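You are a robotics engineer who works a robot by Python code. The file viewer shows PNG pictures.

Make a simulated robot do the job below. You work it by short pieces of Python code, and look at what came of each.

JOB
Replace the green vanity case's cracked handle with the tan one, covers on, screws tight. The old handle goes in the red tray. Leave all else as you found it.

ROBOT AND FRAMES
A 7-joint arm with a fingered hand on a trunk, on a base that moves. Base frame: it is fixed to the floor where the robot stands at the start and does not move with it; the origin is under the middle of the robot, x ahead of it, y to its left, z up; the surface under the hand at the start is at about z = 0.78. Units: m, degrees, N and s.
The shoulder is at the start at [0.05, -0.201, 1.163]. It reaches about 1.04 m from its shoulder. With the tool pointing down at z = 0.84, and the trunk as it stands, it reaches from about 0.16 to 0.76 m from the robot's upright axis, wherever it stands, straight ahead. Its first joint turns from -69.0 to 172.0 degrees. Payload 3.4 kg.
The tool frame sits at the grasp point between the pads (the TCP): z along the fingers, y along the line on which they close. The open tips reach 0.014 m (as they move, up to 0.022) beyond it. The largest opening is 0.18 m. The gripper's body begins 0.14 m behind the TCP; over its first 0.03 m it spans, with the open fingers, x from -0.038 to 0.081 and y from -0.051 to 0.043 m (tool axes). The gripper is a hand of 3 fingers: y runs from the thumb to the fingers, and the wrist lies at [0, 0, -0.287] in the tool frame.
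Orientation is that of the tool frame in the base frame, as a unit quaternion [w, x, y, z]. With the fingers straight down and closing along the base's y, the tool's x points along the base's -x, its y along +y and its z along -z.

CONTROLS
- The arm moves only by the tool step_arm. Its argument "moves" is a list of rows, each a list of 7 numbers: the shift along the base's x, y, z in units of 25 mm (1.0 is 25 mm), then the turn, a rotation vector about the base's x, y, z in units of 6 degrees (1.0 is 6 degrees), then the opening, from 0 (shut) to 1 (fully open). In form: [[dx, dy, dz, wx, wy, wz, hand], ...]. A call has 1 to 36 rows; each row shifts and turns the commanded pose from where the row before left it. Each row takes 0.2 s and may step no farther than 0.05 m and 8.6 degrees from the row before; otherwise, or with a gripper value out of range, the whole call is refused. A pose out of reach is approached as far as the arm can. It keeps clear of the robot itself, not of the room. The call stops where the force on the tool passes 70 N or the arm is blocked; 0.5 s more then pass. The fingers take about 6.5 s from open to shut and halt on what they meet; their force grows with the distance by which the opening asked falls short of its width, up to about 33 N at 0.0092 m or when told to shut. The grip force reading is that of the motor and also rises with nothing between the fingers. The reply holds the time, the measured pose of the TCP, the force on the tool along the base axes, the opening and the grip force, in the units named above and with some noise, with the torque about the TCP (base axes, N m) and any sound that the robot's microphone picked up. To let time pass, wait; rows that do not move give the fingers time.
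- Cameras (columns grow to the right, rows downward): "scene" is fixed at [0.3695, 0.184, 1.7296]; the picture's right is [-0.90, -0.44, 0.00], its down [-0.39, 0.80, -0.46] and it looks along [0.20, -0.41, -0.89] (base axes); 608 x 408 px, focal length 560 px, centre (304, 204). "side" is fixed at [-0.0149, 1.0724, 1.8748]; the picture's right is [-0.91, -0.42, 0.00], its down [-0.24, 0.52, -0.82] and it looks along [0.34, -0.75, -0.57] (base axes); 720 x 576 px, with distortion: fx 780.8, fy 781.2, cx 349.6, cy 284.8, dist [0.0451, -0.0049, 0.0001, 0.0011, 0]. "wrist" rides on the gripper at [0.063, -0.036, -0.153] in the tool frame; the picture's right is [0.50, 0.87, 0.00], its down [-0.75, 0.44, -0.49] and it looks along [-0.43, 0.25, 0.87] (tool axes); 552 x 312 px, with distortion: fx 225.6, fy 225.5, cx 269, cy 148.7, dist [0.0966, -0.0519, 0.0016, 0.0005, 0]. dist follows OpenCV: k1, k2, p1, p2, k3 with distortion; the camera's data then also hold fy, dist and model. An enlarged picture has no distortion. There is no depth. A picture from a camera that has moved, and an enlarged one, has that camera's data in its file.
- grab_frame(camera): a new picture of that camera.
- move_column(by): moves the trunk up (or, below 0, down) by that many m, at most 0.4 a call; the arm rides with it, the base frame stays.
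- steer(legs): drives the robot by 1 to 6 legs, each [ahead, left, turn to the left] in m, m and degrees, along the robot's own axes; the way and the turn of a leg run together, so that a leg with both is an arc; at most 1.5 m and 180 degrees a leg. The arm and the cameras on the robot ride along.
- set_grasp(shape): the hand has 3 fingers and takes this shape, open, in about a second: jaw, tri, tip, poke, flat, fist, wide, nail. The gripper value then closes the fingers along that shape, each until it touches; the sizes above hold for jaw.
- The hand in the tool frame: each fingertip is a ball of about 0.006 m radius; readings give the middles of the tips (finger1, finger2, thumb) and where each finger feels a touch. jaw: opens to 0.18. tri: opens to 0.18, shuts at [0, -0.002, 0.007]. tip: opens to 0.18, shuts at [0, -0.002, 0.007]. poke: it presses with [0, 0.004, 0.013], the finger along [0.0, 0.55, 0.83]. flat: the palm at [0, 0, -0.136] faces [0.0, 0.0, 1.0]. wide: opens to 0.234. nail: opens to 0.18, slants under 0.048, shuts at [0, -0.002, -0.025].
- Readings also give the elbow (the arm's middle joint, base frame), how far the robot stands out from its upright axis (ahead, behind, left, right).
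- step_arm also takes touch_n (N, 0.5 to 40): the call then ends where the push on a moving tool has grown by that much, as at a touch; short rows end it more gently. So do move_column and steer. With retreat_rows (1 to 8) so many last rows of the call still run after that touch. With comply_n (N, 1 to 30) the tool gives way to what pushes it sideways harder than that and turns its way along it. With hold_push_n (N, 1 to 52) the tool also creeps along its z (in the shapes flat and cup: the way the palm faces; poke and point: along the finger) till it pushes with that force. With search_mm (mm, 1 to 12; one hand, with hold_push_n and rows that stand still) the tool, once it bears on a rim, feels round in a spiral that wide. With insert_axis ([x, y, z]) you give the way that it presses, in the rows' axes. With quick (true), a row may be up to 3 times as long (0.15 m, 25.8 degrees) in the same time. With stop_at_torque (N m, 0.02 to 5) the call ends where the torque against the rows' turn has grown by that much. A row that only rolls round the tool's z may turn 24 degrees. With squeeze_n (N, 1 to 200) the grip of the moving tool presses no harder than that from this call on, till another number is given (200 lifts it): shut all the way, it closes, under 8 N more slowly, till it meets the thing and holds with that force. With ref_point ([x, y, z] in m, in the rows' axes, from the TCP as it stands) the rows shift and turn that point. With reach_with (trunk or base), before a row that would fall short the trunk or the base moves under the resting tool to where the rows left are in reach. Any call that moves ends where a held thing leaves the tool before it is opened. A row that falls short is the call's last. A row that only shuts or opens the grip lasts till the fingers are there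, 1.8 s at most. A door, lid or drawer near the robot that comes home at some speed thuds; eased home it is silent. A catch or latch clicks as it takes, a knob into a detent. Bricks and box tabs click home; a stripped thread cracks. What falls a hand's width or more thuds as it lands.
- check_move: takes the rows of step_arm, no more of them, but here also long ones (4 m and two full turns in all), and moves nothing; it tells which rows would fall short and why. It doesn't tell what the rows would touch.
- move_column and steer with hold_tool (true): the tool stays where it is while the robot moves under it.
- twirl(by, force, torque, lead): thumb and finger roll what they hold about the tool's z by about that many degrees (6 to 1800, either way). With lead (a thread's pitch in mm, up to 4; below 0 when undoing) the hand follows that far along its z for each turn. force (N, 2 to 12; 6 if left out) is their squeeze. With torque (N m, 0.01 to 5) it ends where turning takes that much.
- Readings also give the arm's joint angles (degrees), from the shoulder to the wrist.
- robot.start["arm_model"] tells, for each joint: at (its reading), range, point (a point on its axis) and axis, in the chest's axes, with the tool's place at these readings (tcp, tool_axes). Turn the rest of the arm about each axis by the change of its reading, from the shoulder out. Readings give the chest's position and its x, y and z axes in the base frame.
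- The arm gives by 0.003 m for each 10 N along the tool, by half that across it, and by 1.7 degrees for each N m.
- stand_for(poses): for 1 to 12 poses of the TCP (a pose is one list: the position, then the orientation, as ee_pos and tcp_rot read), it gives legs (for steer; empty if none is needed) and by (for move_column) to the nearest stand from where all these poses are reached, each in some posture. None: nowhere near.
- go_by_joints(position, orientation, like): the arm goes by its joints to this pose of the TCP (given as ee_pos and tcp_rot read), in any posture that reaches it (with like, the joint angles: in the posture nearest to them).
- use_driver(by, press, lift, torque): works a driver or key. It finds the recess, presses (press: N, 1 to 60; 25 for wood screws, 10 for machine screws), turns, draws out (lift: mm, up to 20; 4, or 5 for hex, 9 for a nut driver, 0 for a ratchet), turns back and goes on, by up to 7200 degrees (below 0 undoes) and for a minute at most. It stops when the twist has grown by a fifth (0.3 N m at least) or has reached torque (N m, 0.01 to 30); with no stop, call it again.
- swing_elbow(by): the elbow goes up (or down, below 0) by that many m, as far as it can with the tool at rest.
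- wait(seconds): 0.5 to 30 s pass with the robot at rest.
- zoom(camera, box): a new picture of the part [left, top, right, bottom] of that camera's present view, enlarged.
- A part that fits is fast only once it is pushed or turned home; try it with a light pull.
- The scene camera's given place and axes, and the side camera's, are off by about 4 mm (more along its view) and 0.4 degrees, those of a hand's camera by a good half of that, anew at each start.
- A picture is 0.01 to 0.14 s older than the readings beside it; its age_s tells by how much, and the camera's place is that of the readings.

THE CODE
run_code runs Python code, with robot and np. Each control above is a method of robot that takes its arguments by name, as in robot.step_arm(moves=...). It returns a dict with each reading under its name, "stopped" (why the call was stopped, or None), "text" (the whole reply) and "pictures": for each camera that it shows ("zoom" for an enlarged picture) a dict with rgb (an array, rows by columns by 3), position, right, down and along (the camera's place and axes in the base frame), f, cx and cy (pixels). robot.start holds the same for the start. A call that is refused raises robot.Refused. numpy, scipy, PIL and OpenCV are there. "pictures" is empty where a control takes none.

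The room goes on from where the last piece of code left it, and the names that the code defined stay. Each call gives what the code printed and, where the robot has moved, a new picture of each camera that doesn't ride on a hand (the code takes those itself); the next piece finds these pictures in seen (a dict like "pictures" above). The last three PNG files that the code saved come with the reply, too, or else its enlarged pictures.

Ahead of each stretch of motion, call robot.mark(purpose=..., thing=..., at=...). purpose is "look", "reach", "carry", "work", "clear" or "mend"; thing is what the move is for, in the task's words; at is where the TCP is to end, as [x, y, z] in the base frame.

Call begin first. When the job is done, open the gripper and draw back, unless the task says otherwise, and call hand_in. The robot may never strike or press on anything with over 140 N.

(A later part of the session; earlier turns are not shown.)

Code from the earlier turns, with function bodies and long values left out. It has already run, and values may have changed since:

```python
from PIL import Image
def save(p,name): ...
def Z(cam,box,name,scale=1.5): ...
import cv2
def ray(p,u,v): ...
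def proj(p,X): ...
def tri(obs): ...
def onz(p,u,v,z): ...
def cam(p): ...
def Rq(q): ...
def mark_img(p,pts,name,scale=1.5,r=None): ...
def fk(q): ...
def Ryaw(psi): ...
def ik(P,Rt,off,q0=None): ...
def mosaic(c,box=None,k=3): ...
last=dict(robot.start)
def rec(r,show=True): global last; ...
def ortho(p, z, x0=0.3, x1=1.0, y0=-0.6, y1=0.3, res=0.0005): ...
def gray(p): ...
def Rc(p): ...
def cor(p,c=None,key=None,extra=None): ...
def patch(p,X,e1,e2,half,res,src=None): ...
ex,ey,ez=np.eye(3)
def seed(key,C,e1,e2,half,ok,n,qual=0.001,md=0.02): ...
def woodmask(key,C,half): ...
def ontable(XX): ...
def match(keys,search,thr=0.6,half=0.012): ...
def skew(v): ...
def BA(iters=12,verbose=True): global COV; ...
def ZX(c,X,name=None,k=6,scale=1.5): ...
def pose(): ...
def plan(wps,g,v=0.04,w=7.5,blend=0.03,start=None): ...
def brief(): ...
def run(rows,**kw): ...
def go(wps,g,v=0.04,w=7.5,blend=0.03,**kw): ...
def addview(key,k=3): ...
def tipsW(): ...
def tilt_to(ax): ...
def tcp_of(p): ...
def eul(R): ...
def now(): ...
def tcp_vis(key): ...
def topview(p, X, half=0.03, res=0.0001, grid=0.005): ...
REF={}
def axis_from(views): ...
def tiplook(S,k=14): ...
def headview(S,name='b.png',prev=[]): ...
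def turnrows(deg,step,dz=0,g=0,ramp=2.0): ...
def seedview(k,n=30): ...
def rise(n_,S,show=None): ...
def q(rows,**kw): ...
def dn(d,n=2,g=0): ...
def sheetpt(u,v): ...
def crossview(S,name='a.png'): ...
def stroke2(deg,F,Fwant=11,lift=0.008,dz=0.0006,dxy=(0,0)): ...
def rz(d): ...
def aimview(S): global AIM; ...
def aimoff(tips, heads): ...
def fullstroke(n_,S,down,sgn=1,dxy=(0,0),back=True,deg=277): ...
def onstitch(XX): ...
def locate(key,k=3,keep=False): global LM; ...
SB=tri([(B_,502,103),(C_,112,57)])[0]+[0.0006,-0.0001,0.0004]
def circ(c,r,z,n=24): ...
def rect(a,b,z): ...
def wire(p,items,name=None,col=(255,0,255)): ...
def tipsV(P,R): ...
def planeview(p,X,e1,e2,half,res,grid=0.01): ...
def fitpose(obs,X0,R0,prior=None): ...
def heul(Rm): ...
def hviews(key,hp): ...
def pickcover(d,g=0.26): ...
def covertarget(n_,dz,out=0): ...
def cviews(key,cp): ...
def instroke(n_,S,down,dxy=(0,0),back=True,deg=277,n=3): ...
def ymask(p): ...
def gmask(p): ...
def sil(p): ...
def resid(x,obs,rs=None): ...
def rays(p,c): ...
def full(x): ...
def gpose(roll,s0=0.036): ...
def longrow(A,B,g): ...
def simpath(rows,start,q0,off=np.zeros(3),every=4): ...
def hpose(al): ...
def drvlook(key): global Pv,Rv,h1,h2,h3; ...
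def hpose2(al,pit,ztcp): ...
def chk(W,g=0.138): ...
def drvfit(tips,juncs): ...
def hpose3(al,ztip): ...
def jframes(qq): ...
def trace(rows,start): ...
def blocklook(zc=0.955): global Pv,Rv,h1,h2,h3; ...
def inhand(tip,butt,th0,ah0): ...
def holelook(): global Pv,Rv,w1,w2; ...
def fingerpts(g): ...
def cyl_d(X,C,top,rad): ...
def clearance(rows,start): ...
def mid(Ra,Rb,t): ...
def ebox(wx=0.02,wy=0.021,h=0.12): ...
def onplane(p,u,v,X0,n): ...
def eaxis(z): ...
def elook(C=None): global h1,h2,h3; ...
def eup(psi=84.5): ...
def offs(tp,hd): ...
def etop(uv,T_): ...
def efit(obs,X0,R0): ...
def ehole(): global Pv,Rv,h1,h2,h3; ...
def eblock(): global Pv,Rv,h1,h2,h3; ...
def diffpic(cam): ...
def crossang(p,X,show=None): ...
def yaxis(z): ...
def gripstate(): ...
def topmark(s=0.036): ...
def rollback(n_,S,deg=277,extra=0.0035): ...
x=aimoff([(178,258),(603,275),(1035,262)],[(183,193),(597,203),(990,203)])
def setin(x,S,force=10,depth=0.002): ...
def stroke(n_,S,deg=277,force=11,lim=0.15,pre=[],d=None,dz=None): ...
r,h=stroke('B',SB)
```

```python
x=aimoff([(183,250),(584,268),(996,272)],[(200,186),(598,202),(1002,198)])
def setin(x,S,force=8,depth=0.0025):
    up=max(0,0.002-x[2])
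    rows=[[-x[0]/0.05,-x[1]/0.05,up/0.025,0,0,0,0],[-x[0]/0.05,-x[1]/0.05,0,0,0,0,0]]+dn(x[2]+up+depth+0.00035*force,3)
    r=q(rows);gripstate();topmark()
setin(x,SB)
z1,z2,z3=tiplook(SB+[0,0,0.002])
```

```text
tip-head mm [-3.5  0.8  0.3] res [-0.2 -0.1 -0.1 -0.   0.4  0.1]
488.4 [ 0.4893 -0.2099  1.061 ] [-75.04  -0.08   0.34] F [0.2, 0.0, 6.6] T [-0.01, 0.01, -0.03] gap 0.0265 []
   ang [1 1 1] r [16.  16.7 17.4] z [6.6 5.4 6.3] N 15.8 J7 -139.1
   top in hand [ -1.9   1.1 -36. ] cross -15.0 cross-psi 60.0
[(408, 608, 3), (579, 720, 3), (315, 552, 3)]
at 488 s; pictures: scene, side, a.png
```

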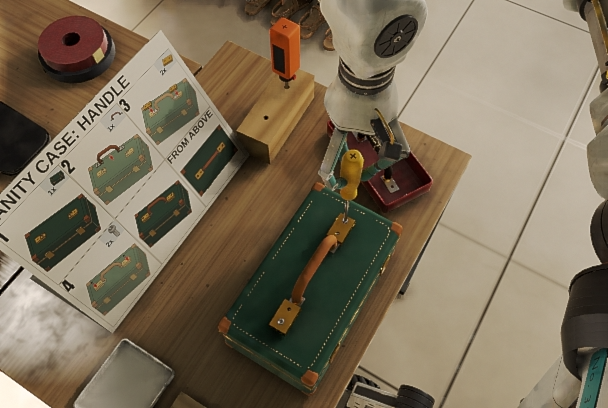

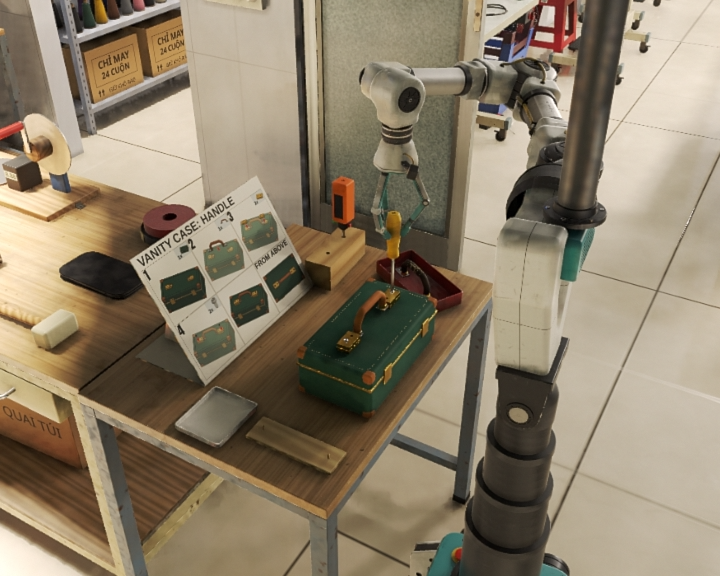

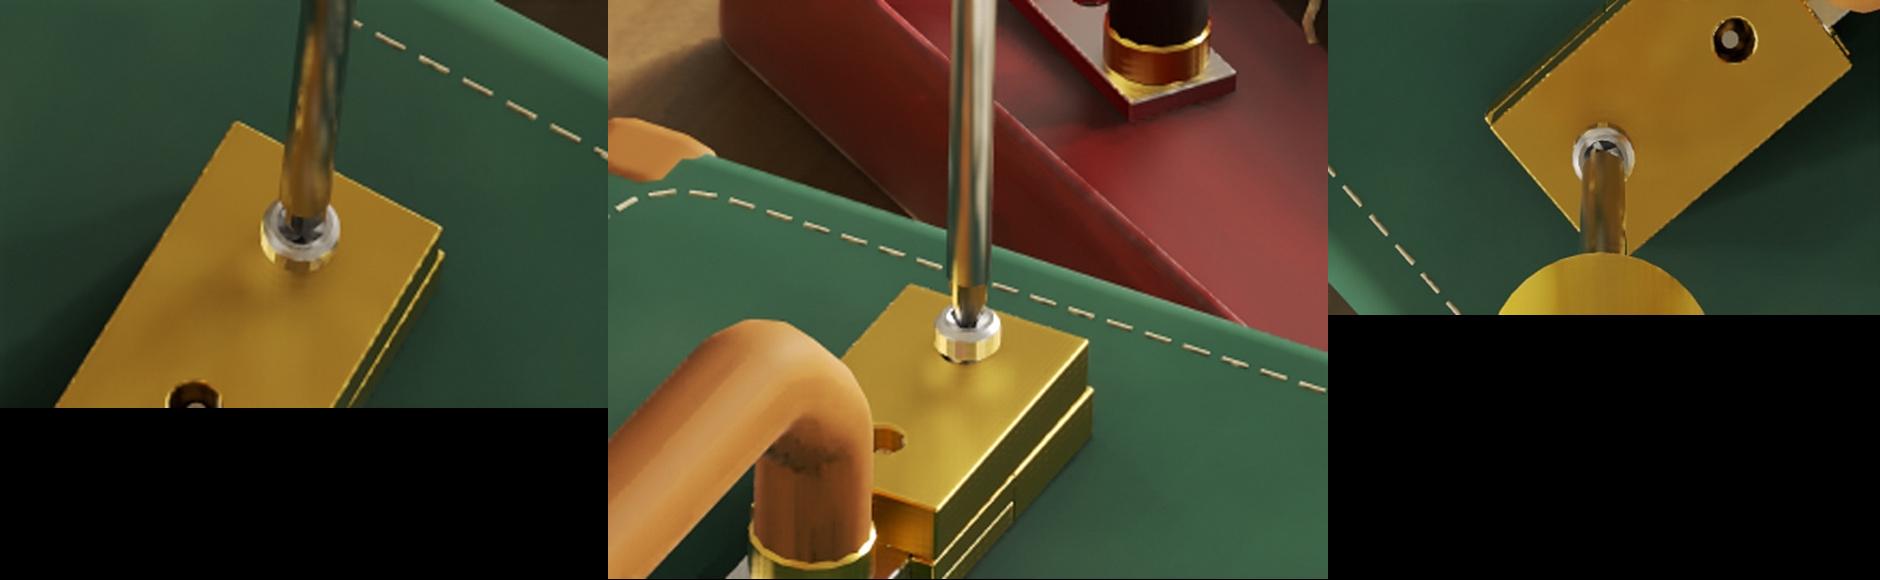

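```python
def rollback(n_,S,deg=277,extra=0.005,dxy=(0.003,0)):
    F=max(0,last['contact_force'][2]);up=extra+0.00035*F
    rows=[list(r_) for r_ in turnrows(deg,21,ramp=3.5)]
    for r_ in rows[-4:]: r_[0]+=dxy[0]/0.1;r_[1]+=dxy[1]/0.1
    r=q(dn(-up,3)+rows);gripstate();topmark();h=rise(n_,S);print('   rise',h)
    aimview(S+[0,0,h[0]]);return h
r,h=stroke('B',SB)
if not r['stopped']: h=rollback('B',SB)
```

```text
493.0 [ 0.4868 -0.207   1.0599] [ 7.91 -0.08  0.06] F [-0.6, 0.4, 8.1] T [-0.01, 0.02, -0.03] gap 0.0269 []
   ang [-4  1 -1] r [16.9 16.7 18. ] z [5.1 5.4 6. ] N 16.1 J7 138.0
   top in hand [ -1.4   0.2 -36. ] cross -21.6 cross-psi 60.5
   rise (0.0007, 0.0001, 0.91)
497.3 [ 0.4877 -0.2066  1.0624] [-74.97   0.17   0.23] F [0.2, -0.3, -1.6] T [-0.01, 0.0, 0.01] gap 0.0269 []
   ang [3 1 2] r [17.1 16.7 17.8] z [5.9 5.4 6.2] N 16.2 J7 -138.8
   top in hand [ -0.7   0.6 -36. ] cross -15.1 cross-psi 59.9
   rise (0.0009000000000000001, 0.0001, 0.97)
at 497 s; pictures: scene, side, a.png
```

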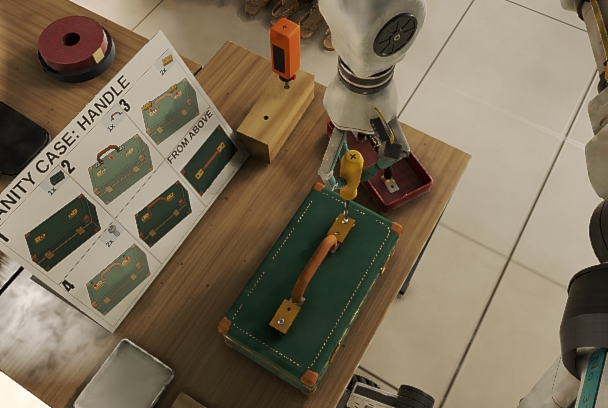

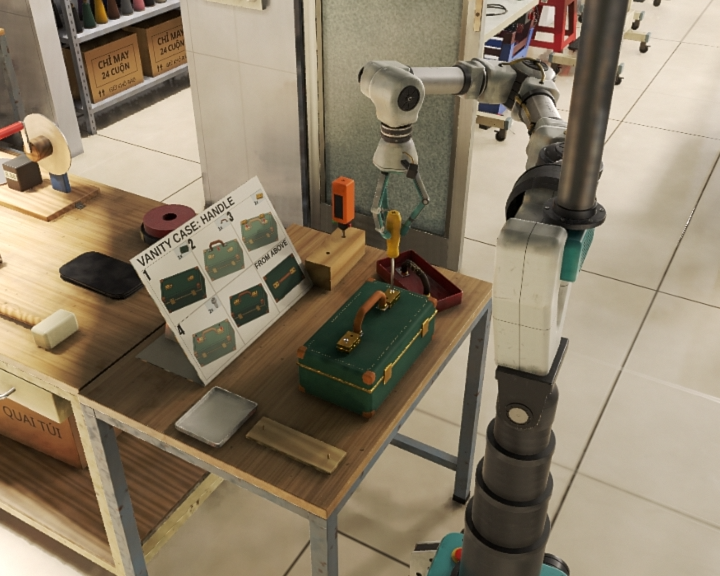

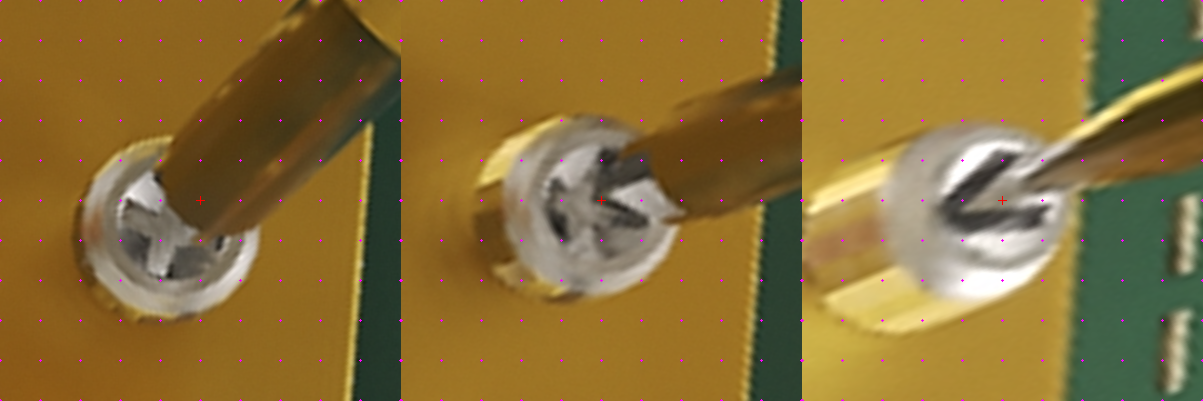

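```python
x=aimoff([(190,200),(607,176),(1024,180)],[(172,228),(596,204),(992,202)])
setin(x,SB,force=9)
z1,z2,z3=tiplook(SB+[0,0,0.002])
```

```text
tip-head mm [ 1.1 -0.6  0.6] res [-0.2  0.2 -0.2 -0.4  0.3  0.2]
498.5 [ 0.4864 -0.2053  1.0612] [-75.05   0.11   0.18] F [0.3, -0.2, 1.7] T [0.0, 0.01, 0.02] gap 0.0269 []
   ang [3 1 2] r [17.1 16.7 17.8] z [5.9 5.4 6.2] N 16.5 J7 -138.4
   top in hand [ -0.8   0.6 -36. ] cross -15.3 cross-psi 59.8
[(408, 608, 3), (579, 720, 3), (315, 552, 3)]
at 499 s; pictures: scene, side, a.png
```

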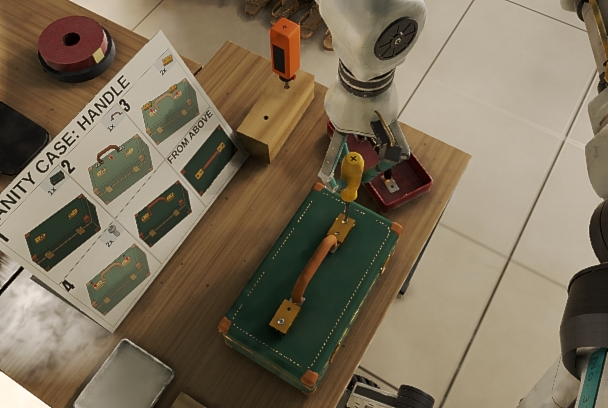

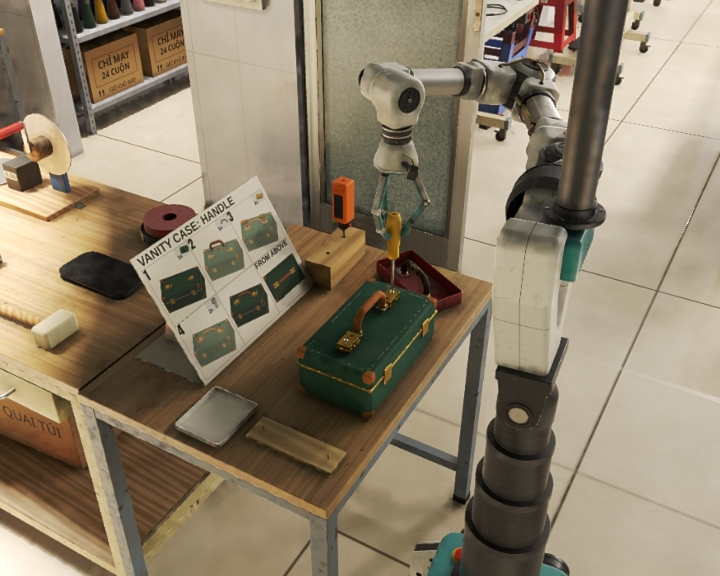

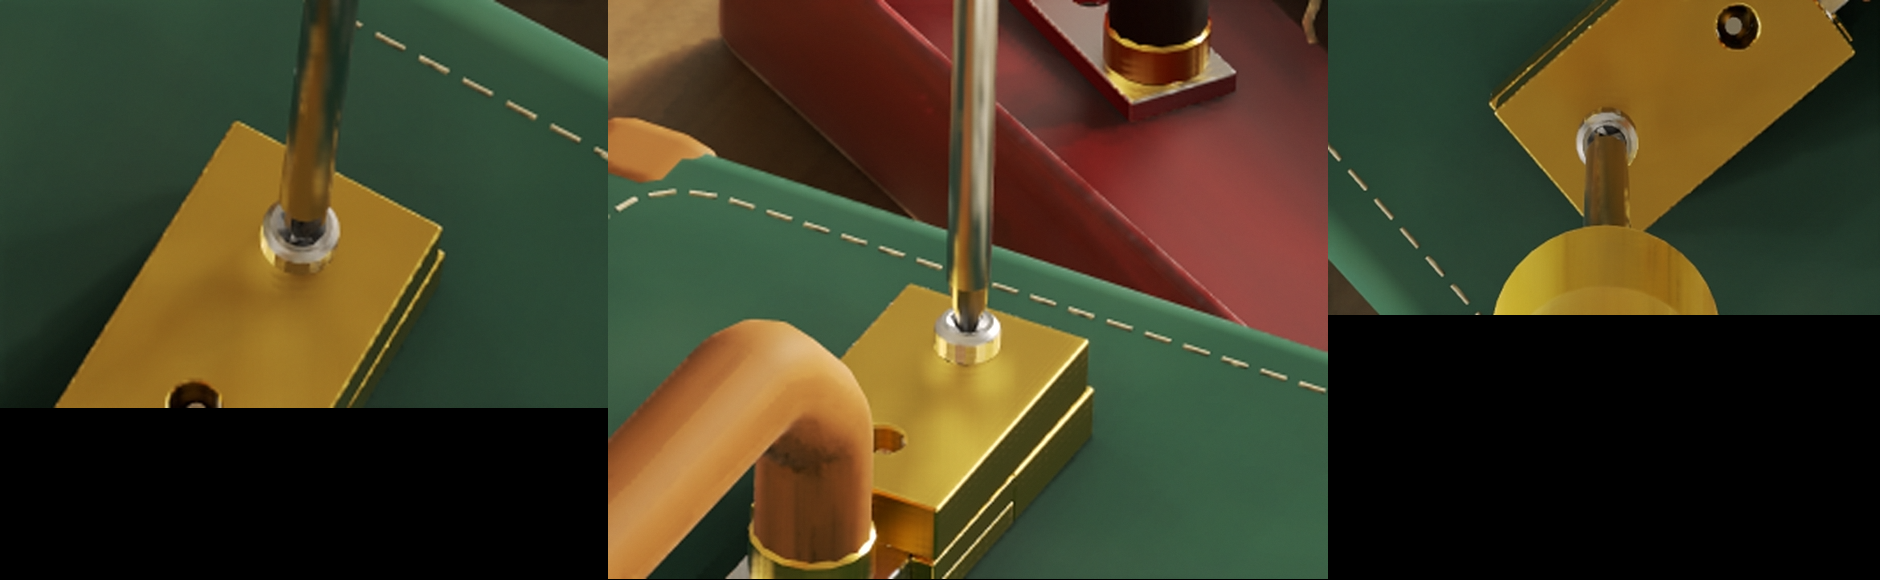

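```python
def prof(steps): return [[0,0,-0.0008*a/360/0.025,0,0,-a/6,0] for a in steps]
d=(SB-now()[0])[:2];dz=0.0004*(11-last['contact_force'][2])
st=[6,12,18,21,21,21,21,21,21,19,16,14,12,10,9,8,8,7,7,5];print(sum(st))
r=q([[d[0]/0.05,d[1]/0.05,-dz/0.05,0,0,0,0]]*2+prof(st),stop_at_torque=0.12);gripstate();topmark();h=rise('B',SB);print(h)
z1,z2,z3=tiplook(SB+[0,0,0.002])
```

```text
277
503.8 [ 0.4876 -0.2086  1.0587] [7.86 0.   0.34] F [0.1, 0.4, 12.0] T [0.03, 0.01, 0.0] gap 0.0275 []
   ang [-2  1  0] r [16.6 16.7 18.6] z [5.9 5.4 6.4] N 15.8 J7 137.9
   top in hand [ -2.1  -0.  -36. ] cross -21.8 cross-psi 60.3
(0.0002, 0.0001, 0.94)
[(408, 608, 3), (579, 720, 3), (315, 552, 3)]
at 504 s; pictures: scene, side, a.png
```

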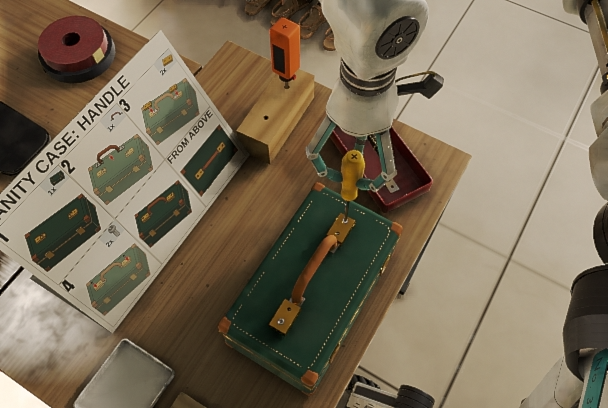

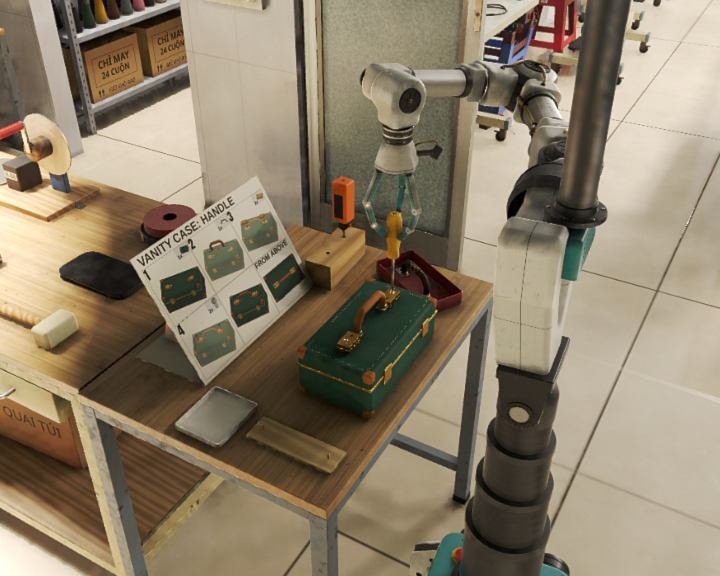

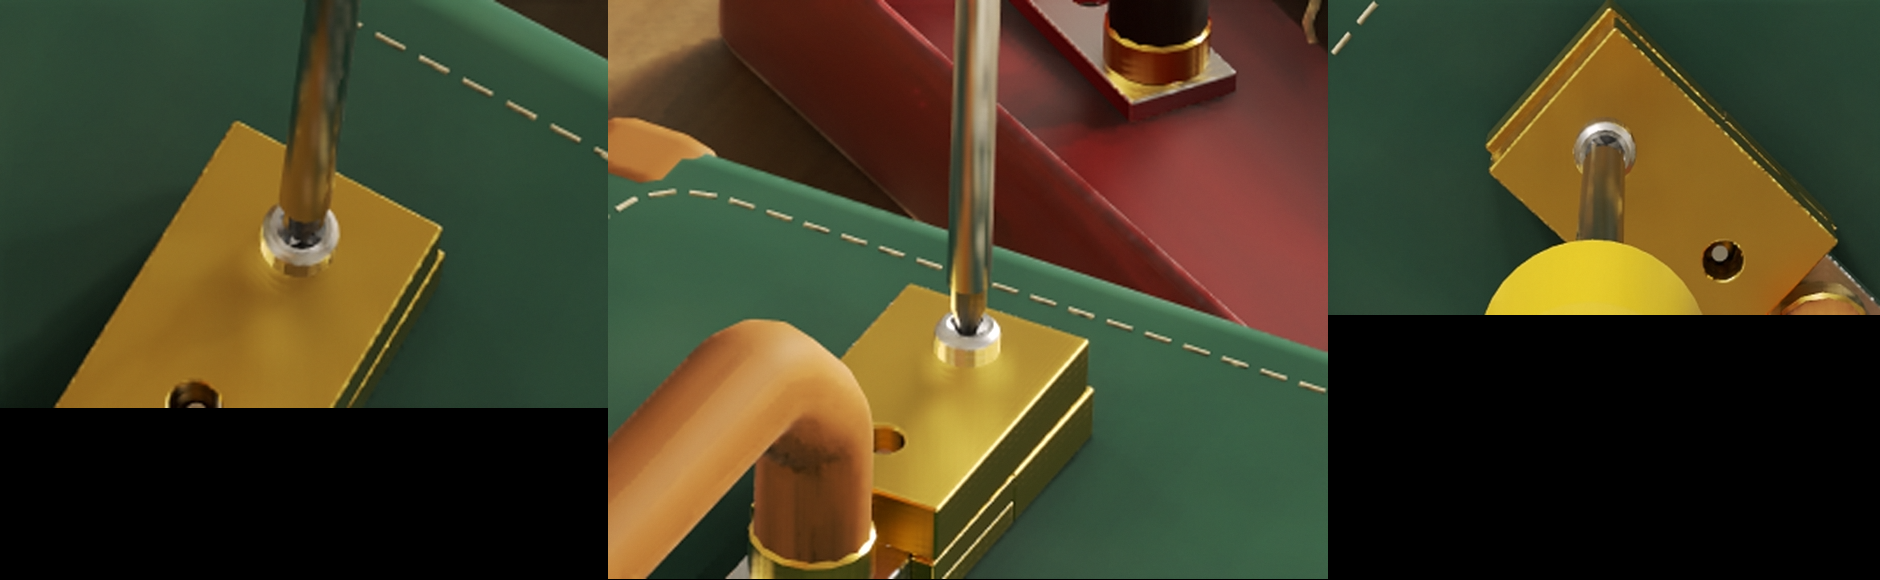

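```python
h=rollback('B',SB,deg=187,dxy=(-0.001,-0.0005),extra=0.0045)
```

```text
507.3 [ 0.4854 -0.2089  1.0622] [-165.43    0.11    0.06] F [-0.2, 0.9, -1.4] T [0.0, 0.01, 0.03] gap 0.0268 []
   ang [-1  0 -1] r [16.3 16.3 17.1] z [6.2 6.5 5.5] N 15.5 J7 -48.0
   top in hand [ -1.6   0.7 -36. ] cross -15.5 cross-psi 59.9
   rise (0.00030000000000000003, 0.0001, 0.95)
at 507 s; pictures: scene, side, a.png
```

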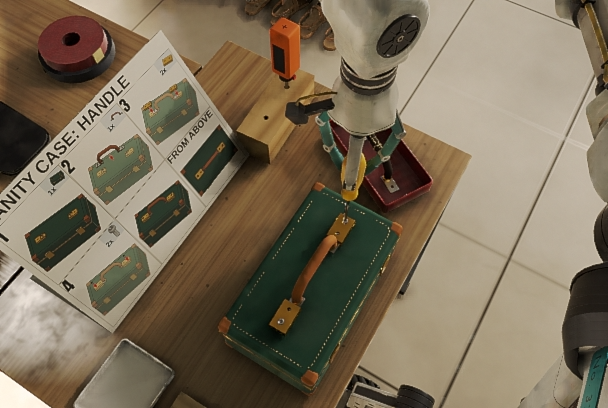

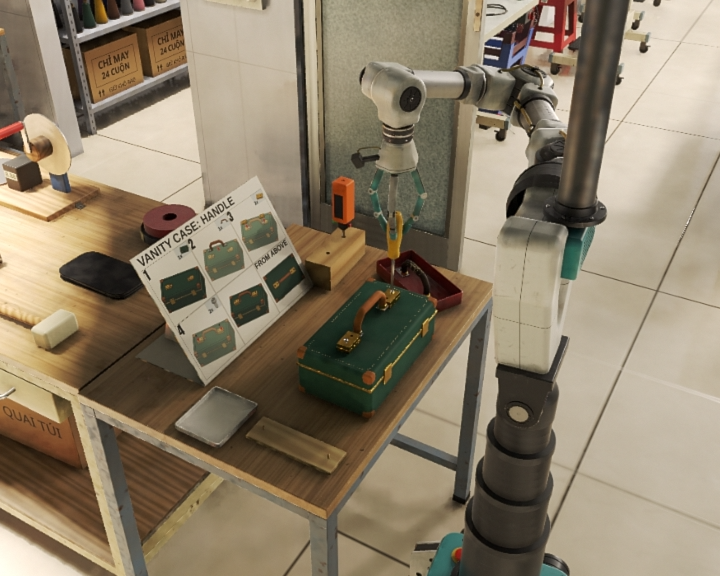

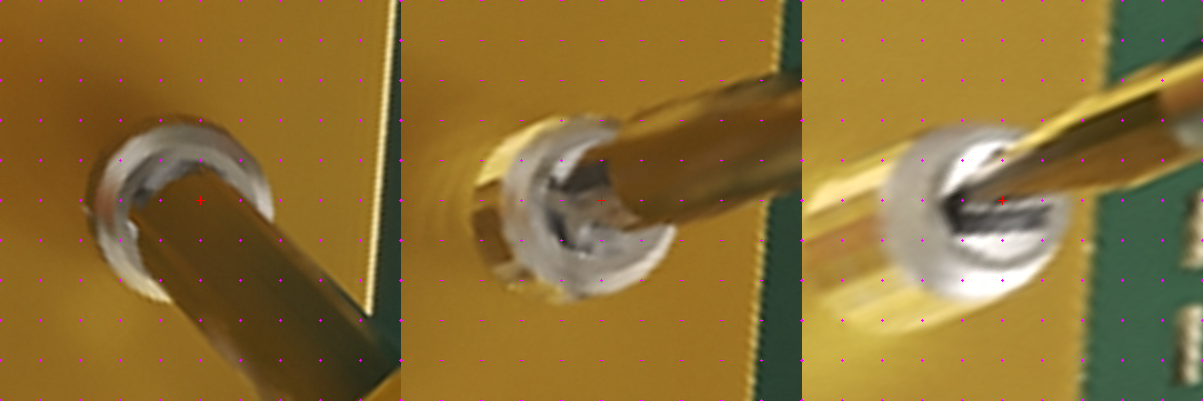

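```python
x=aimoff([(166,195),(565,188),(966,200)],[(185,213),(593,204),(990,203)])
rows=[[-x[0]/0.025,-x[1]/0.025,0,0,0,0,0]]+dn(0.008,3)
q(rows);gripstate();topmark()
z1,z2,z3=tiplook(SB+[0,0,0.002])
```

```text
tip-head mm [ 0.7  0.9 -0.4] res [-0.2  0.1 -0.2 -0.3  0.3  0.2]
508.6 [ 0.4856 -0.2092  1.0599] [-165.42   -0.06    0.27] F [-0.7, -0.2, 11.8] T [0.02, 0.04, -0.01] gap 0.0266 []
   ang [-1 -2 -1] r [16.3 15.3 17.1] z [6.2 6.4 5.5] N 16.2 J7 -48.2
   top in hand [ -2.1   0.7 -36. ] cross -15.7 cross-psi 59.7
[(408, 608, 3), (579, 720, 3), (315, 552, 3)]
at 509 s; pictures: scene, side, a.png
```

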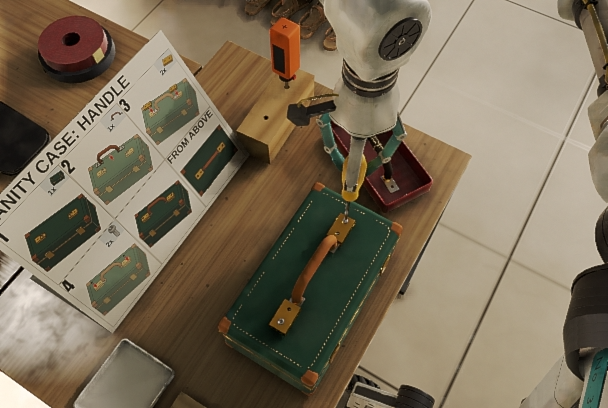

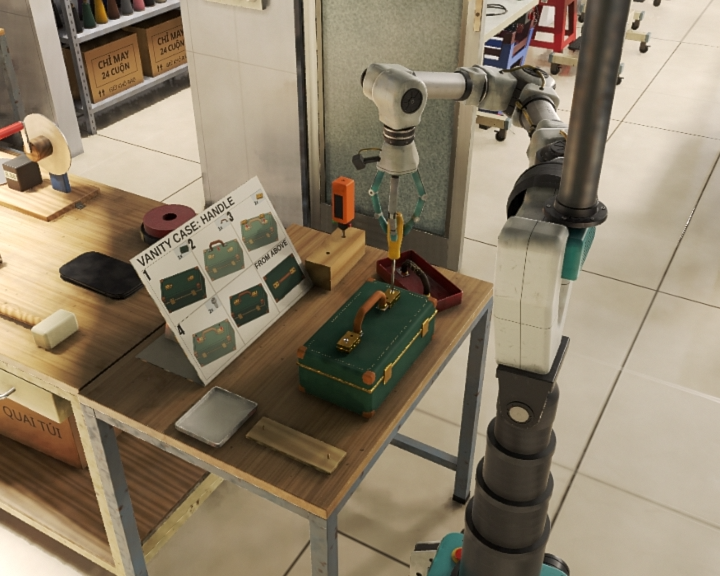

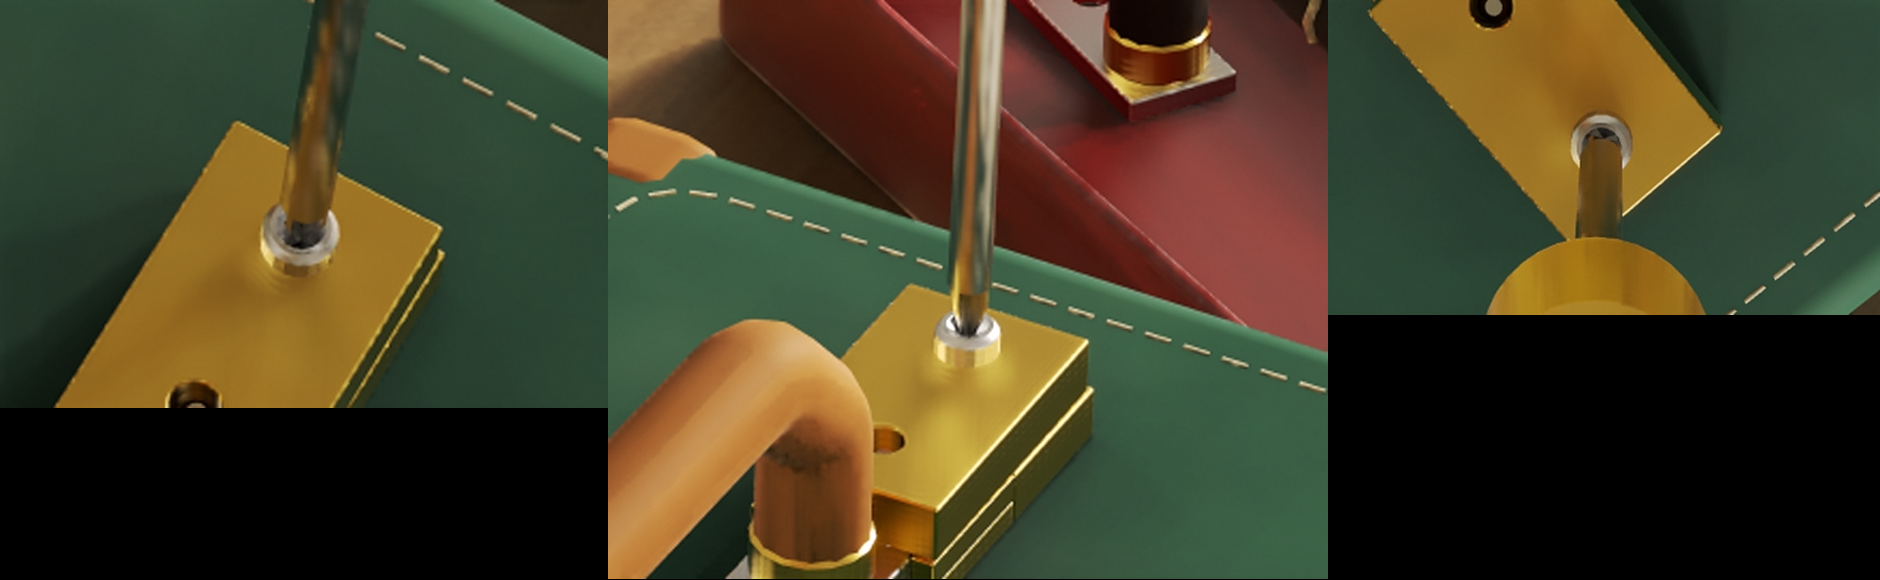

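```python
def twist():
    a=topmark();return (a-eul(now()[1])[0]-60+45)%90-45
for st in ([4,7,8,8,8,7,6,5,4,3],[3]*6,[3]*5,[3]*5,[3]*5):
    r=q(prof(st),stop_at_torque=0.09);gripstate();tw=twist()
    if r['stopped'] or abs(tw)>3 or last['torque'][2]>0.08: break
print(rise('B',SB))
z1,z2,z3=tiplook(SB+[0,0,0.002])
```

```text
511.2 [ 0.4855 -0.2099  1.0605] [134.99  -0.01   0.16] F [-0.7, -0.3, 10.6] T [0.04, -0.01, -0.01] gap 0.0266 []
   ang [ 0 -2  1] r [17.3 15.3 18.2] z [5.7 6.4 6.6] N 15.9 J7 11.2
   top in hand [ -1.3   0.7 -36. ] cross 15.5 cross-psi 60.5
513.2 [ 0.4853 -0.2099  1.0588] [116.94  -0.07  -0.13] F [0.6, -0.3, 8.9] T [0.07, 0.03, -0.03] gap 0.0267 []
   ang [ 0 -2  1] r [17.3 15.3 18.2] z [5.7 6.4 6.6] N 16.7 J7 29.5
   top in hand [ -0.7   0.5 -36. ] cross -2.5 cross-psi 60.6
514.9 [ 0.4859 -0.2096  1.0581] [101.87  -0.27  -0.13] F [0.2, 0.2, 10.4] T [0.05, 0.02, 0.01] gap 0.0266 []
   ang [-1 -2  1] r [15.9 15.3 18.2] z [6.2 6.4 6.6] N 16.7 J7 44.4
   top in hand [ -0.7  -0.  -36. ] cross -18.0 cross-psi 60.1
516.3 [ 0.485  -0.2088  1.0589] [86.8  -0.09 -0.13] F [0.3, 0.3, 9.9] T [0.02, 0.03, -0.01] gap 0.0269 []
   ang [-3 -2  1] r [17.1 15.3 18.2] z [5.2 6.4 6.6] N 15.9 J7 59.6
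   top in hand [ -0.8   0.2 -36. ] cross -32.7 cross-psi 60.5
518.0 [ 0.4851 -0.2101  1.0595] [71.97 -0.2   0.03] F [0.5, -0.1, 9.6] T [0.04, 0.04, 0.01] gap 0.0269 []
   ang [ 1 -2  1] r [16.1 15.3 18.2] z [6.5 6.4 6.6] N 15.8 J7 74.2
   top in hand [ -0.7  -0.1 -36. ] cross 41.9 cross-psi 59.9
(0.0, 0.0001, 0.95)
[(408, 608, 3), (579, 720, 3), (315, 552, 3)]
at 518 s; pictures: scene, side, a.png
```

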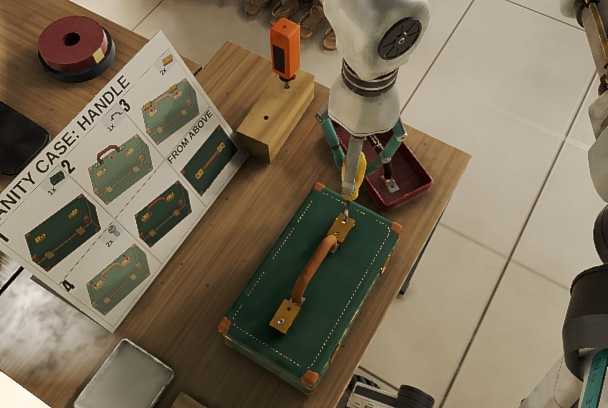

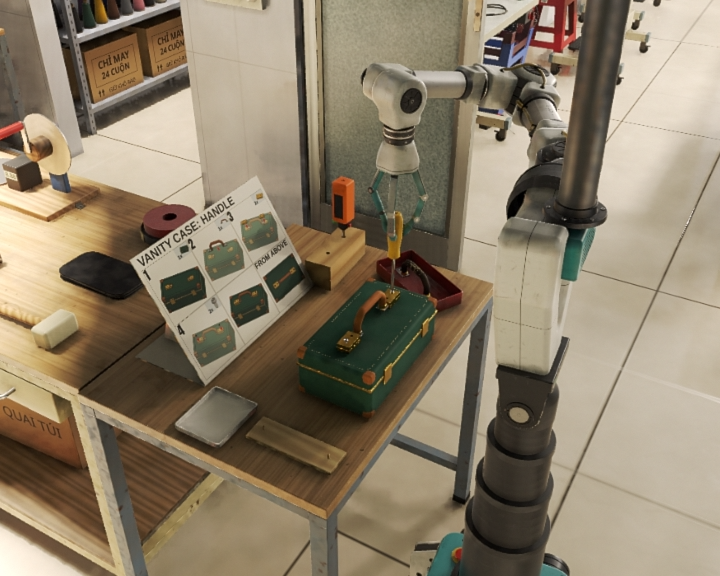

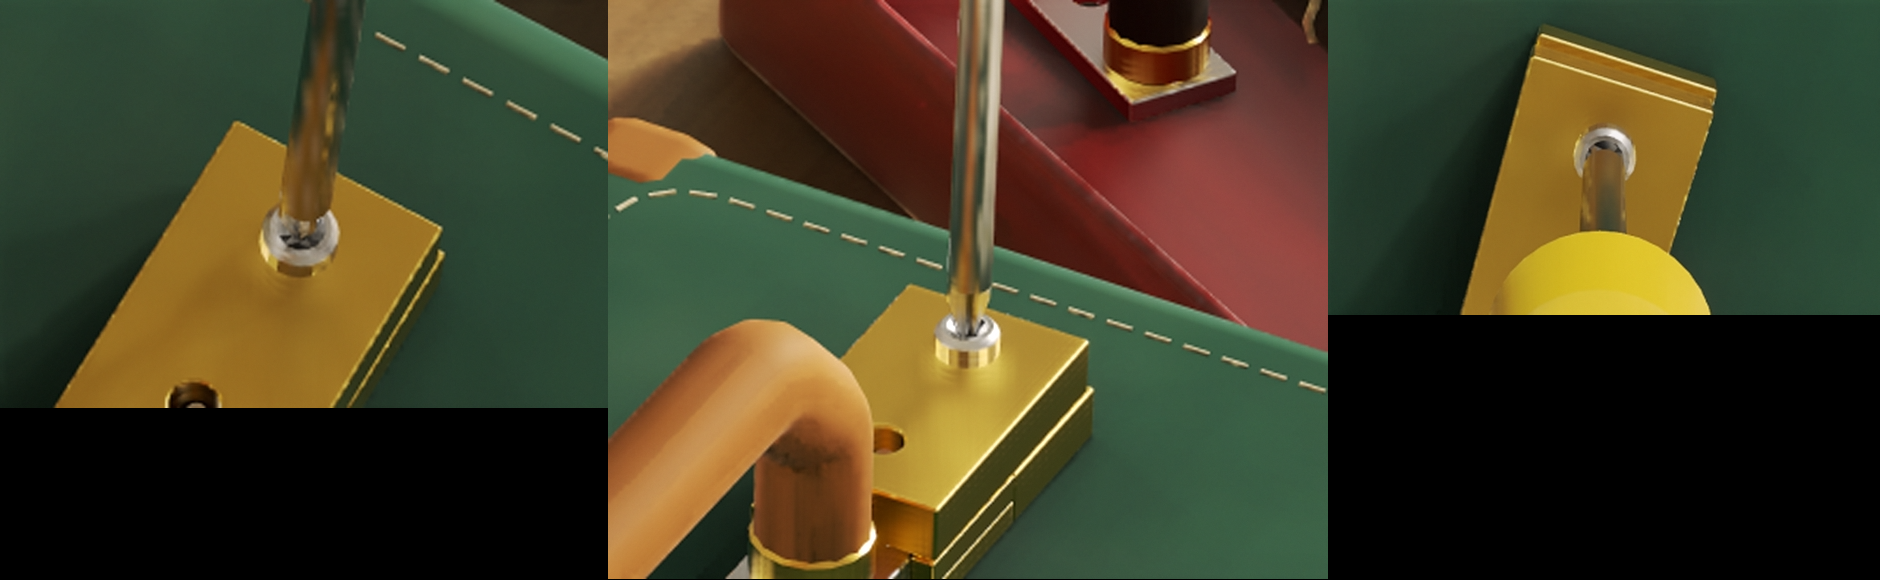

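```python
for st in ([4]*6,[4]*6,[4]*6,[4]*5):
    r=q(prof(st),stop_at_torque=0.09);gripstate();tw=twist()
    if r['stopped'] or abs(tw)>3 or last['torque'][2]>0.08: break
print(rise('B',SB))
z1,z2,z3=tiplook(SB+[0,0,0.002],k=20)
```

```text
519.6 [ 0.486  -0.2108  1.0586] [48.18  0.1   0.33] F [0.1, -0.2, 9.8] T [0.04, -0.02, 0.01] gap 0.0269 []
   ang [-2 -2  1] r [16.8 15.3 18.2] z [6.5 6.4 6.6] N 16.4 J7 97.7
   top in hand [ -1.   -0.2 -36. ] cross 18.3 cross-psi 60.1
521.5 [ 0.4848 -0.2106  1.0595] [23.96  0.06  0.12] F [0.0, 0.9, 9.2] T [0.04, 0.0, 0.0] gap 0.0269 []
   ang [-2 -2  1] r [16.8 15.3 18.2] z [6.5 6.4 6.6] N 15.7 J7 122.1
   top in hand [ -1.   -0.5 -36. ] cross -5.9 cross-psi 60.1
523.2 [ 0.4869 -0.2101  1.0601] [ 0.21 -0.19  0.33] F [0.1, 0.7, 9.9] T [0.06, 0.01, 0.02] gap 0.0269 []
   ang [ 1 -2  1] r [15.8 15.3 18.2] z [5.4 6.4 6.6] N 16.3 J7 145.6
   top in hand [ -1.8  -0.4 -36. ] cross -30.2 cross-psi 59.6
524.7 [ 0.4852 -0.2097  1.0588] [-19.95  -0.17   0.33] F [0.1, -1.1, 10.0] T [0.02, -0.01, 0.02] gap 0.0271 []
   ang [ 1 -2  1] r [15.8 15.3 18.2] z [5.4 6.4 6.6] N 16.0 J7 165.8
   top in hand [ -2.   -0.2 -36. ] cross 39.7 cross-psi 59.6
(-0.0001, 0.0001, 0.95)
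[(408, 608, 3), (579, 720, 3), (315, 552, 3)]
at 525 s; pictures: scene, side, a.png
```

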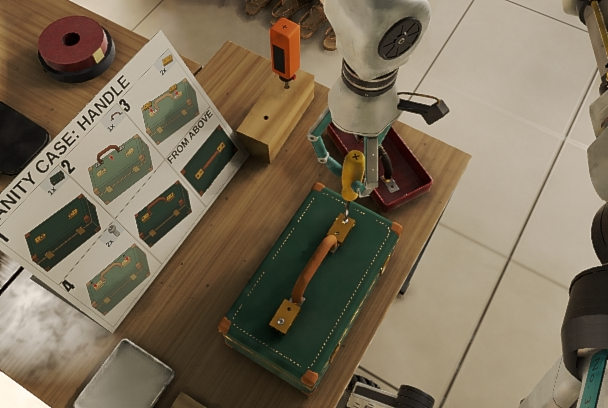

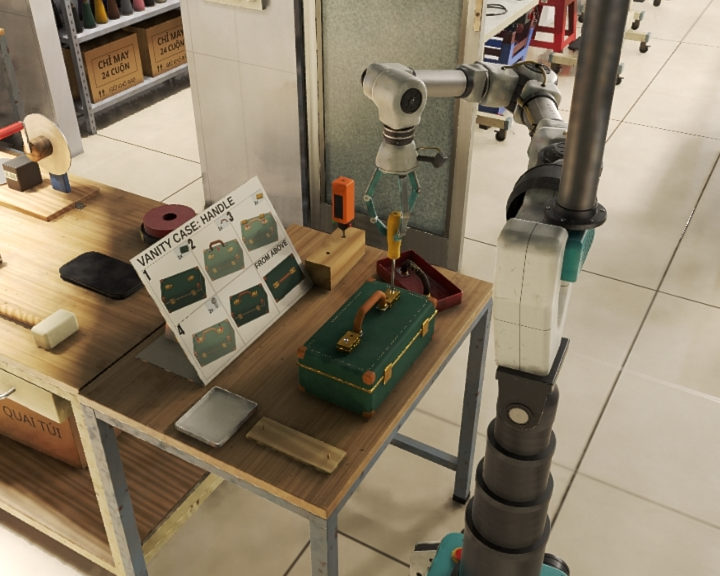

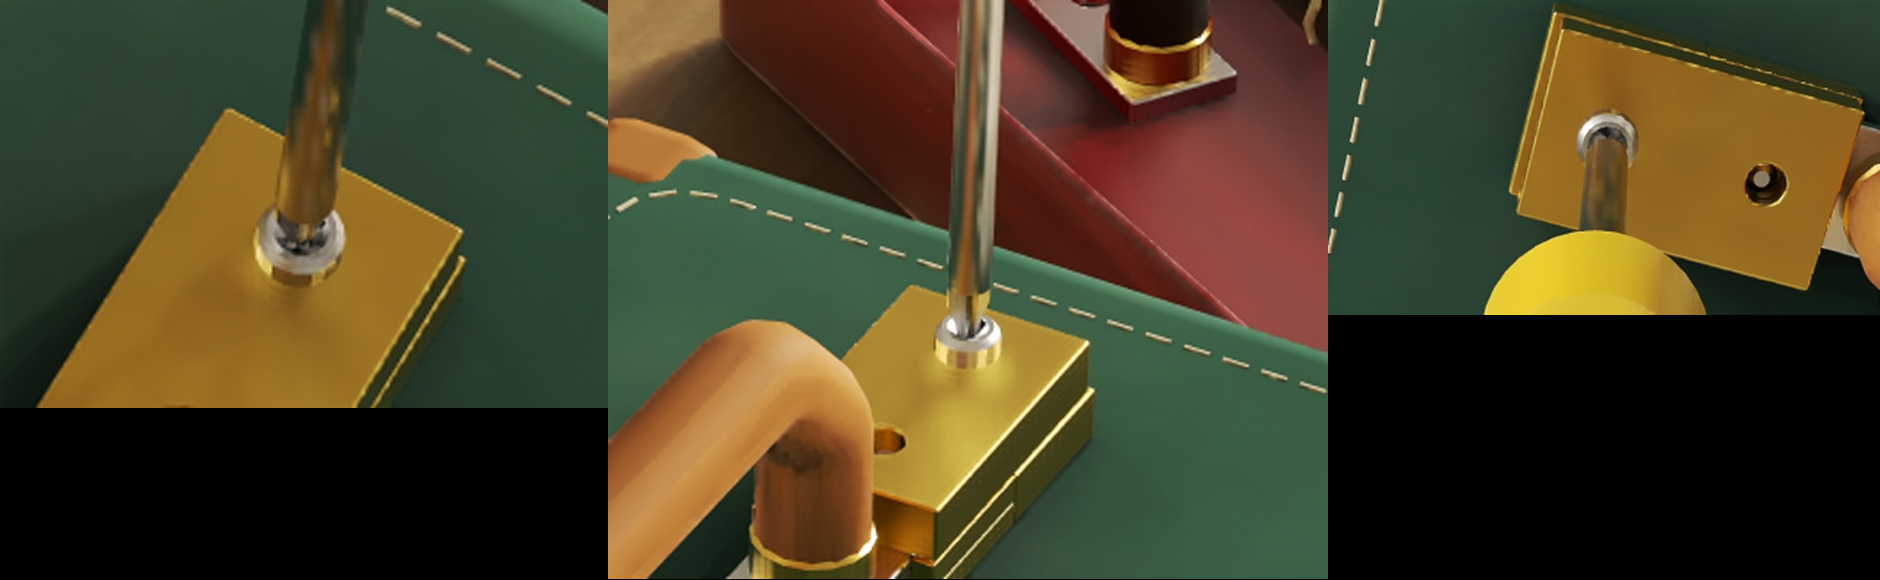

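```python
h=rollback('B',SB,deg=187,dxy=(0.0,0.0005),extra=0.0055)
def cmpside(n_,S):
    z=cor(ZX('side',S+[0,0,0.003],k=12,scale=1));r0=cor(REF[n_,'side'])
    d=S-z['position'];e1=np.cross(d,ez);e1/=np.linalg.norm(e1)
    return np.hstack([patch(p,S-[0,0,0.006],e1,-ez,0.018,0.00005,src=p['rgb']) for p in (r0,z)])
Image.fromarray(cmpside('B',SB)).save('b.png')
```

```text
528.2 [ 0.4859 -0.2102  1.0632] [166.67   0.03  -0.12] F [0.5, 0.2, -0.7] T [0.01, -0.04, 0.01] gap 0.0268 []
   ang [1 1 1] r [15.8 17.3 18.2] z [5.4 6.3 6.6] N 16.1 J7 -20.0
   top in hand [ -1.3   0.7 -36. ] cross -43.4 cross-psi 59.9
   rise (0.0001, 0.0001, 0.94)
at 528 s; pictures: scene, side, a.png, b.png
```

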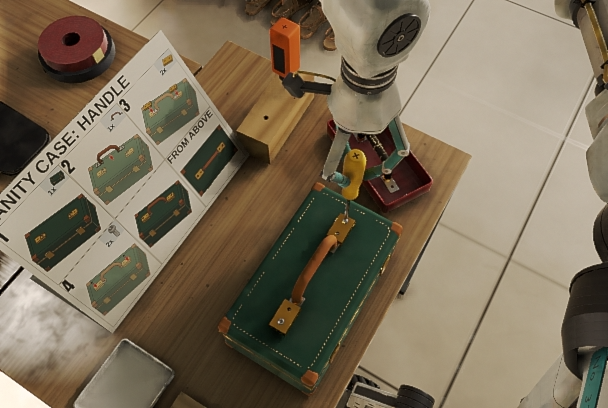

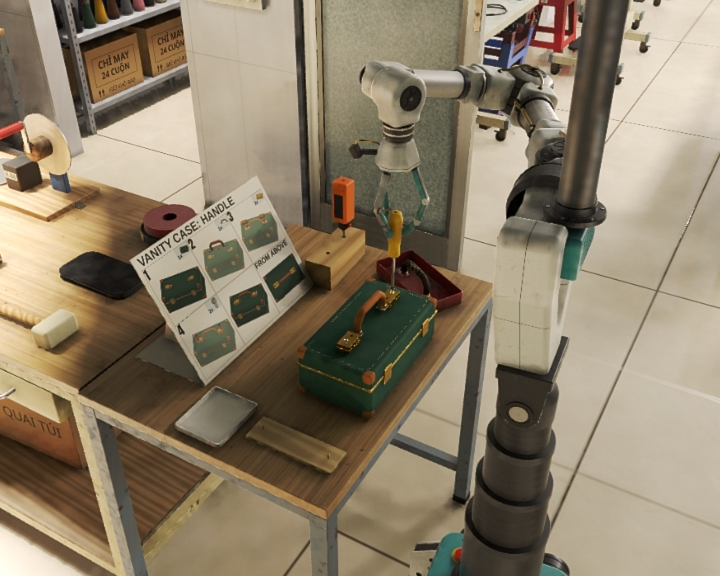

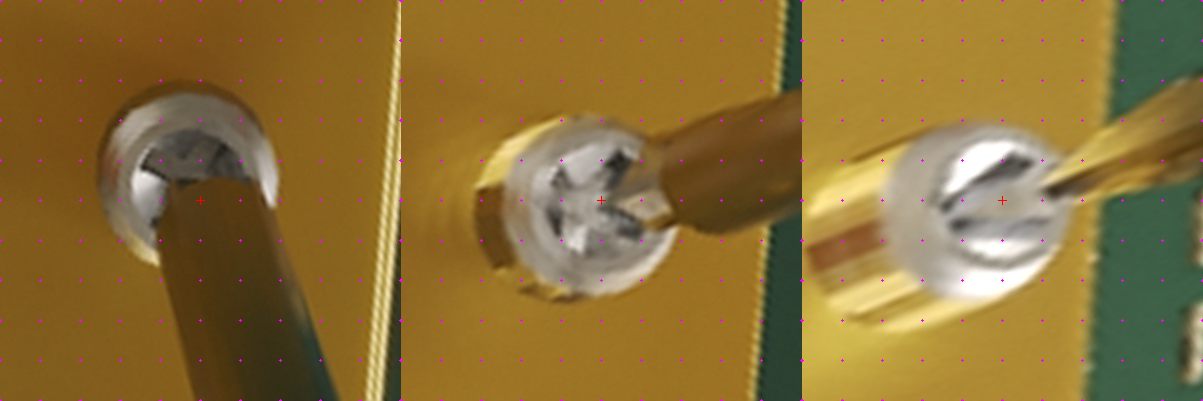

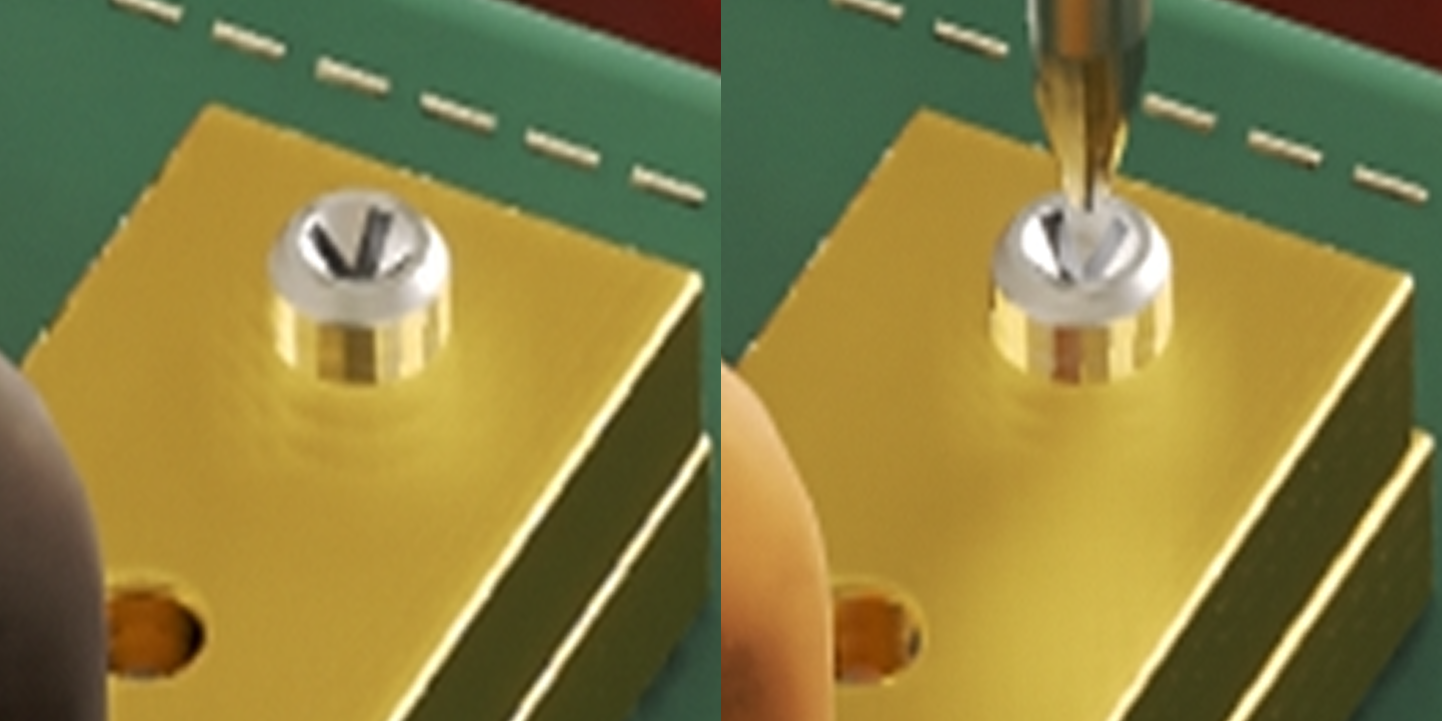

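```python
S1=SB.copy()
zs=[cor(ZX(c,S1+[0,0,0.002],k=k,scale=1)) for c,k in (('scene',16),('side',20),('wrist',16))]
ims=[]
for z in zs:
    u,v=proj(z,S1+[0,0,0.002]);s=z['f']/np.linalg.norm(S1-z['position'])*0.009
    M=np.array([[300/s,0,300-u*300/s],[0,300/s,300-v*300/s]]);ims.append(cv2.warpAffine(z['rgb'],M,(600,600),flags=cv2.INTER_LANCZOS4))
Image.fromarray(np.hstack(ims)).save('a.png')
Image.fromarray(np.hstack([topview(zs[0],S1,0.005,0.00002,0),topview(zs[2],S1+[0.0015,0.0007,0],0.005,0.00002,0),topview(cor(REF['B','scene']),S1,0.005,0.00002,0)])).save('b.png')
```

```text
at 528 s; pictures: a.png, b.png
```

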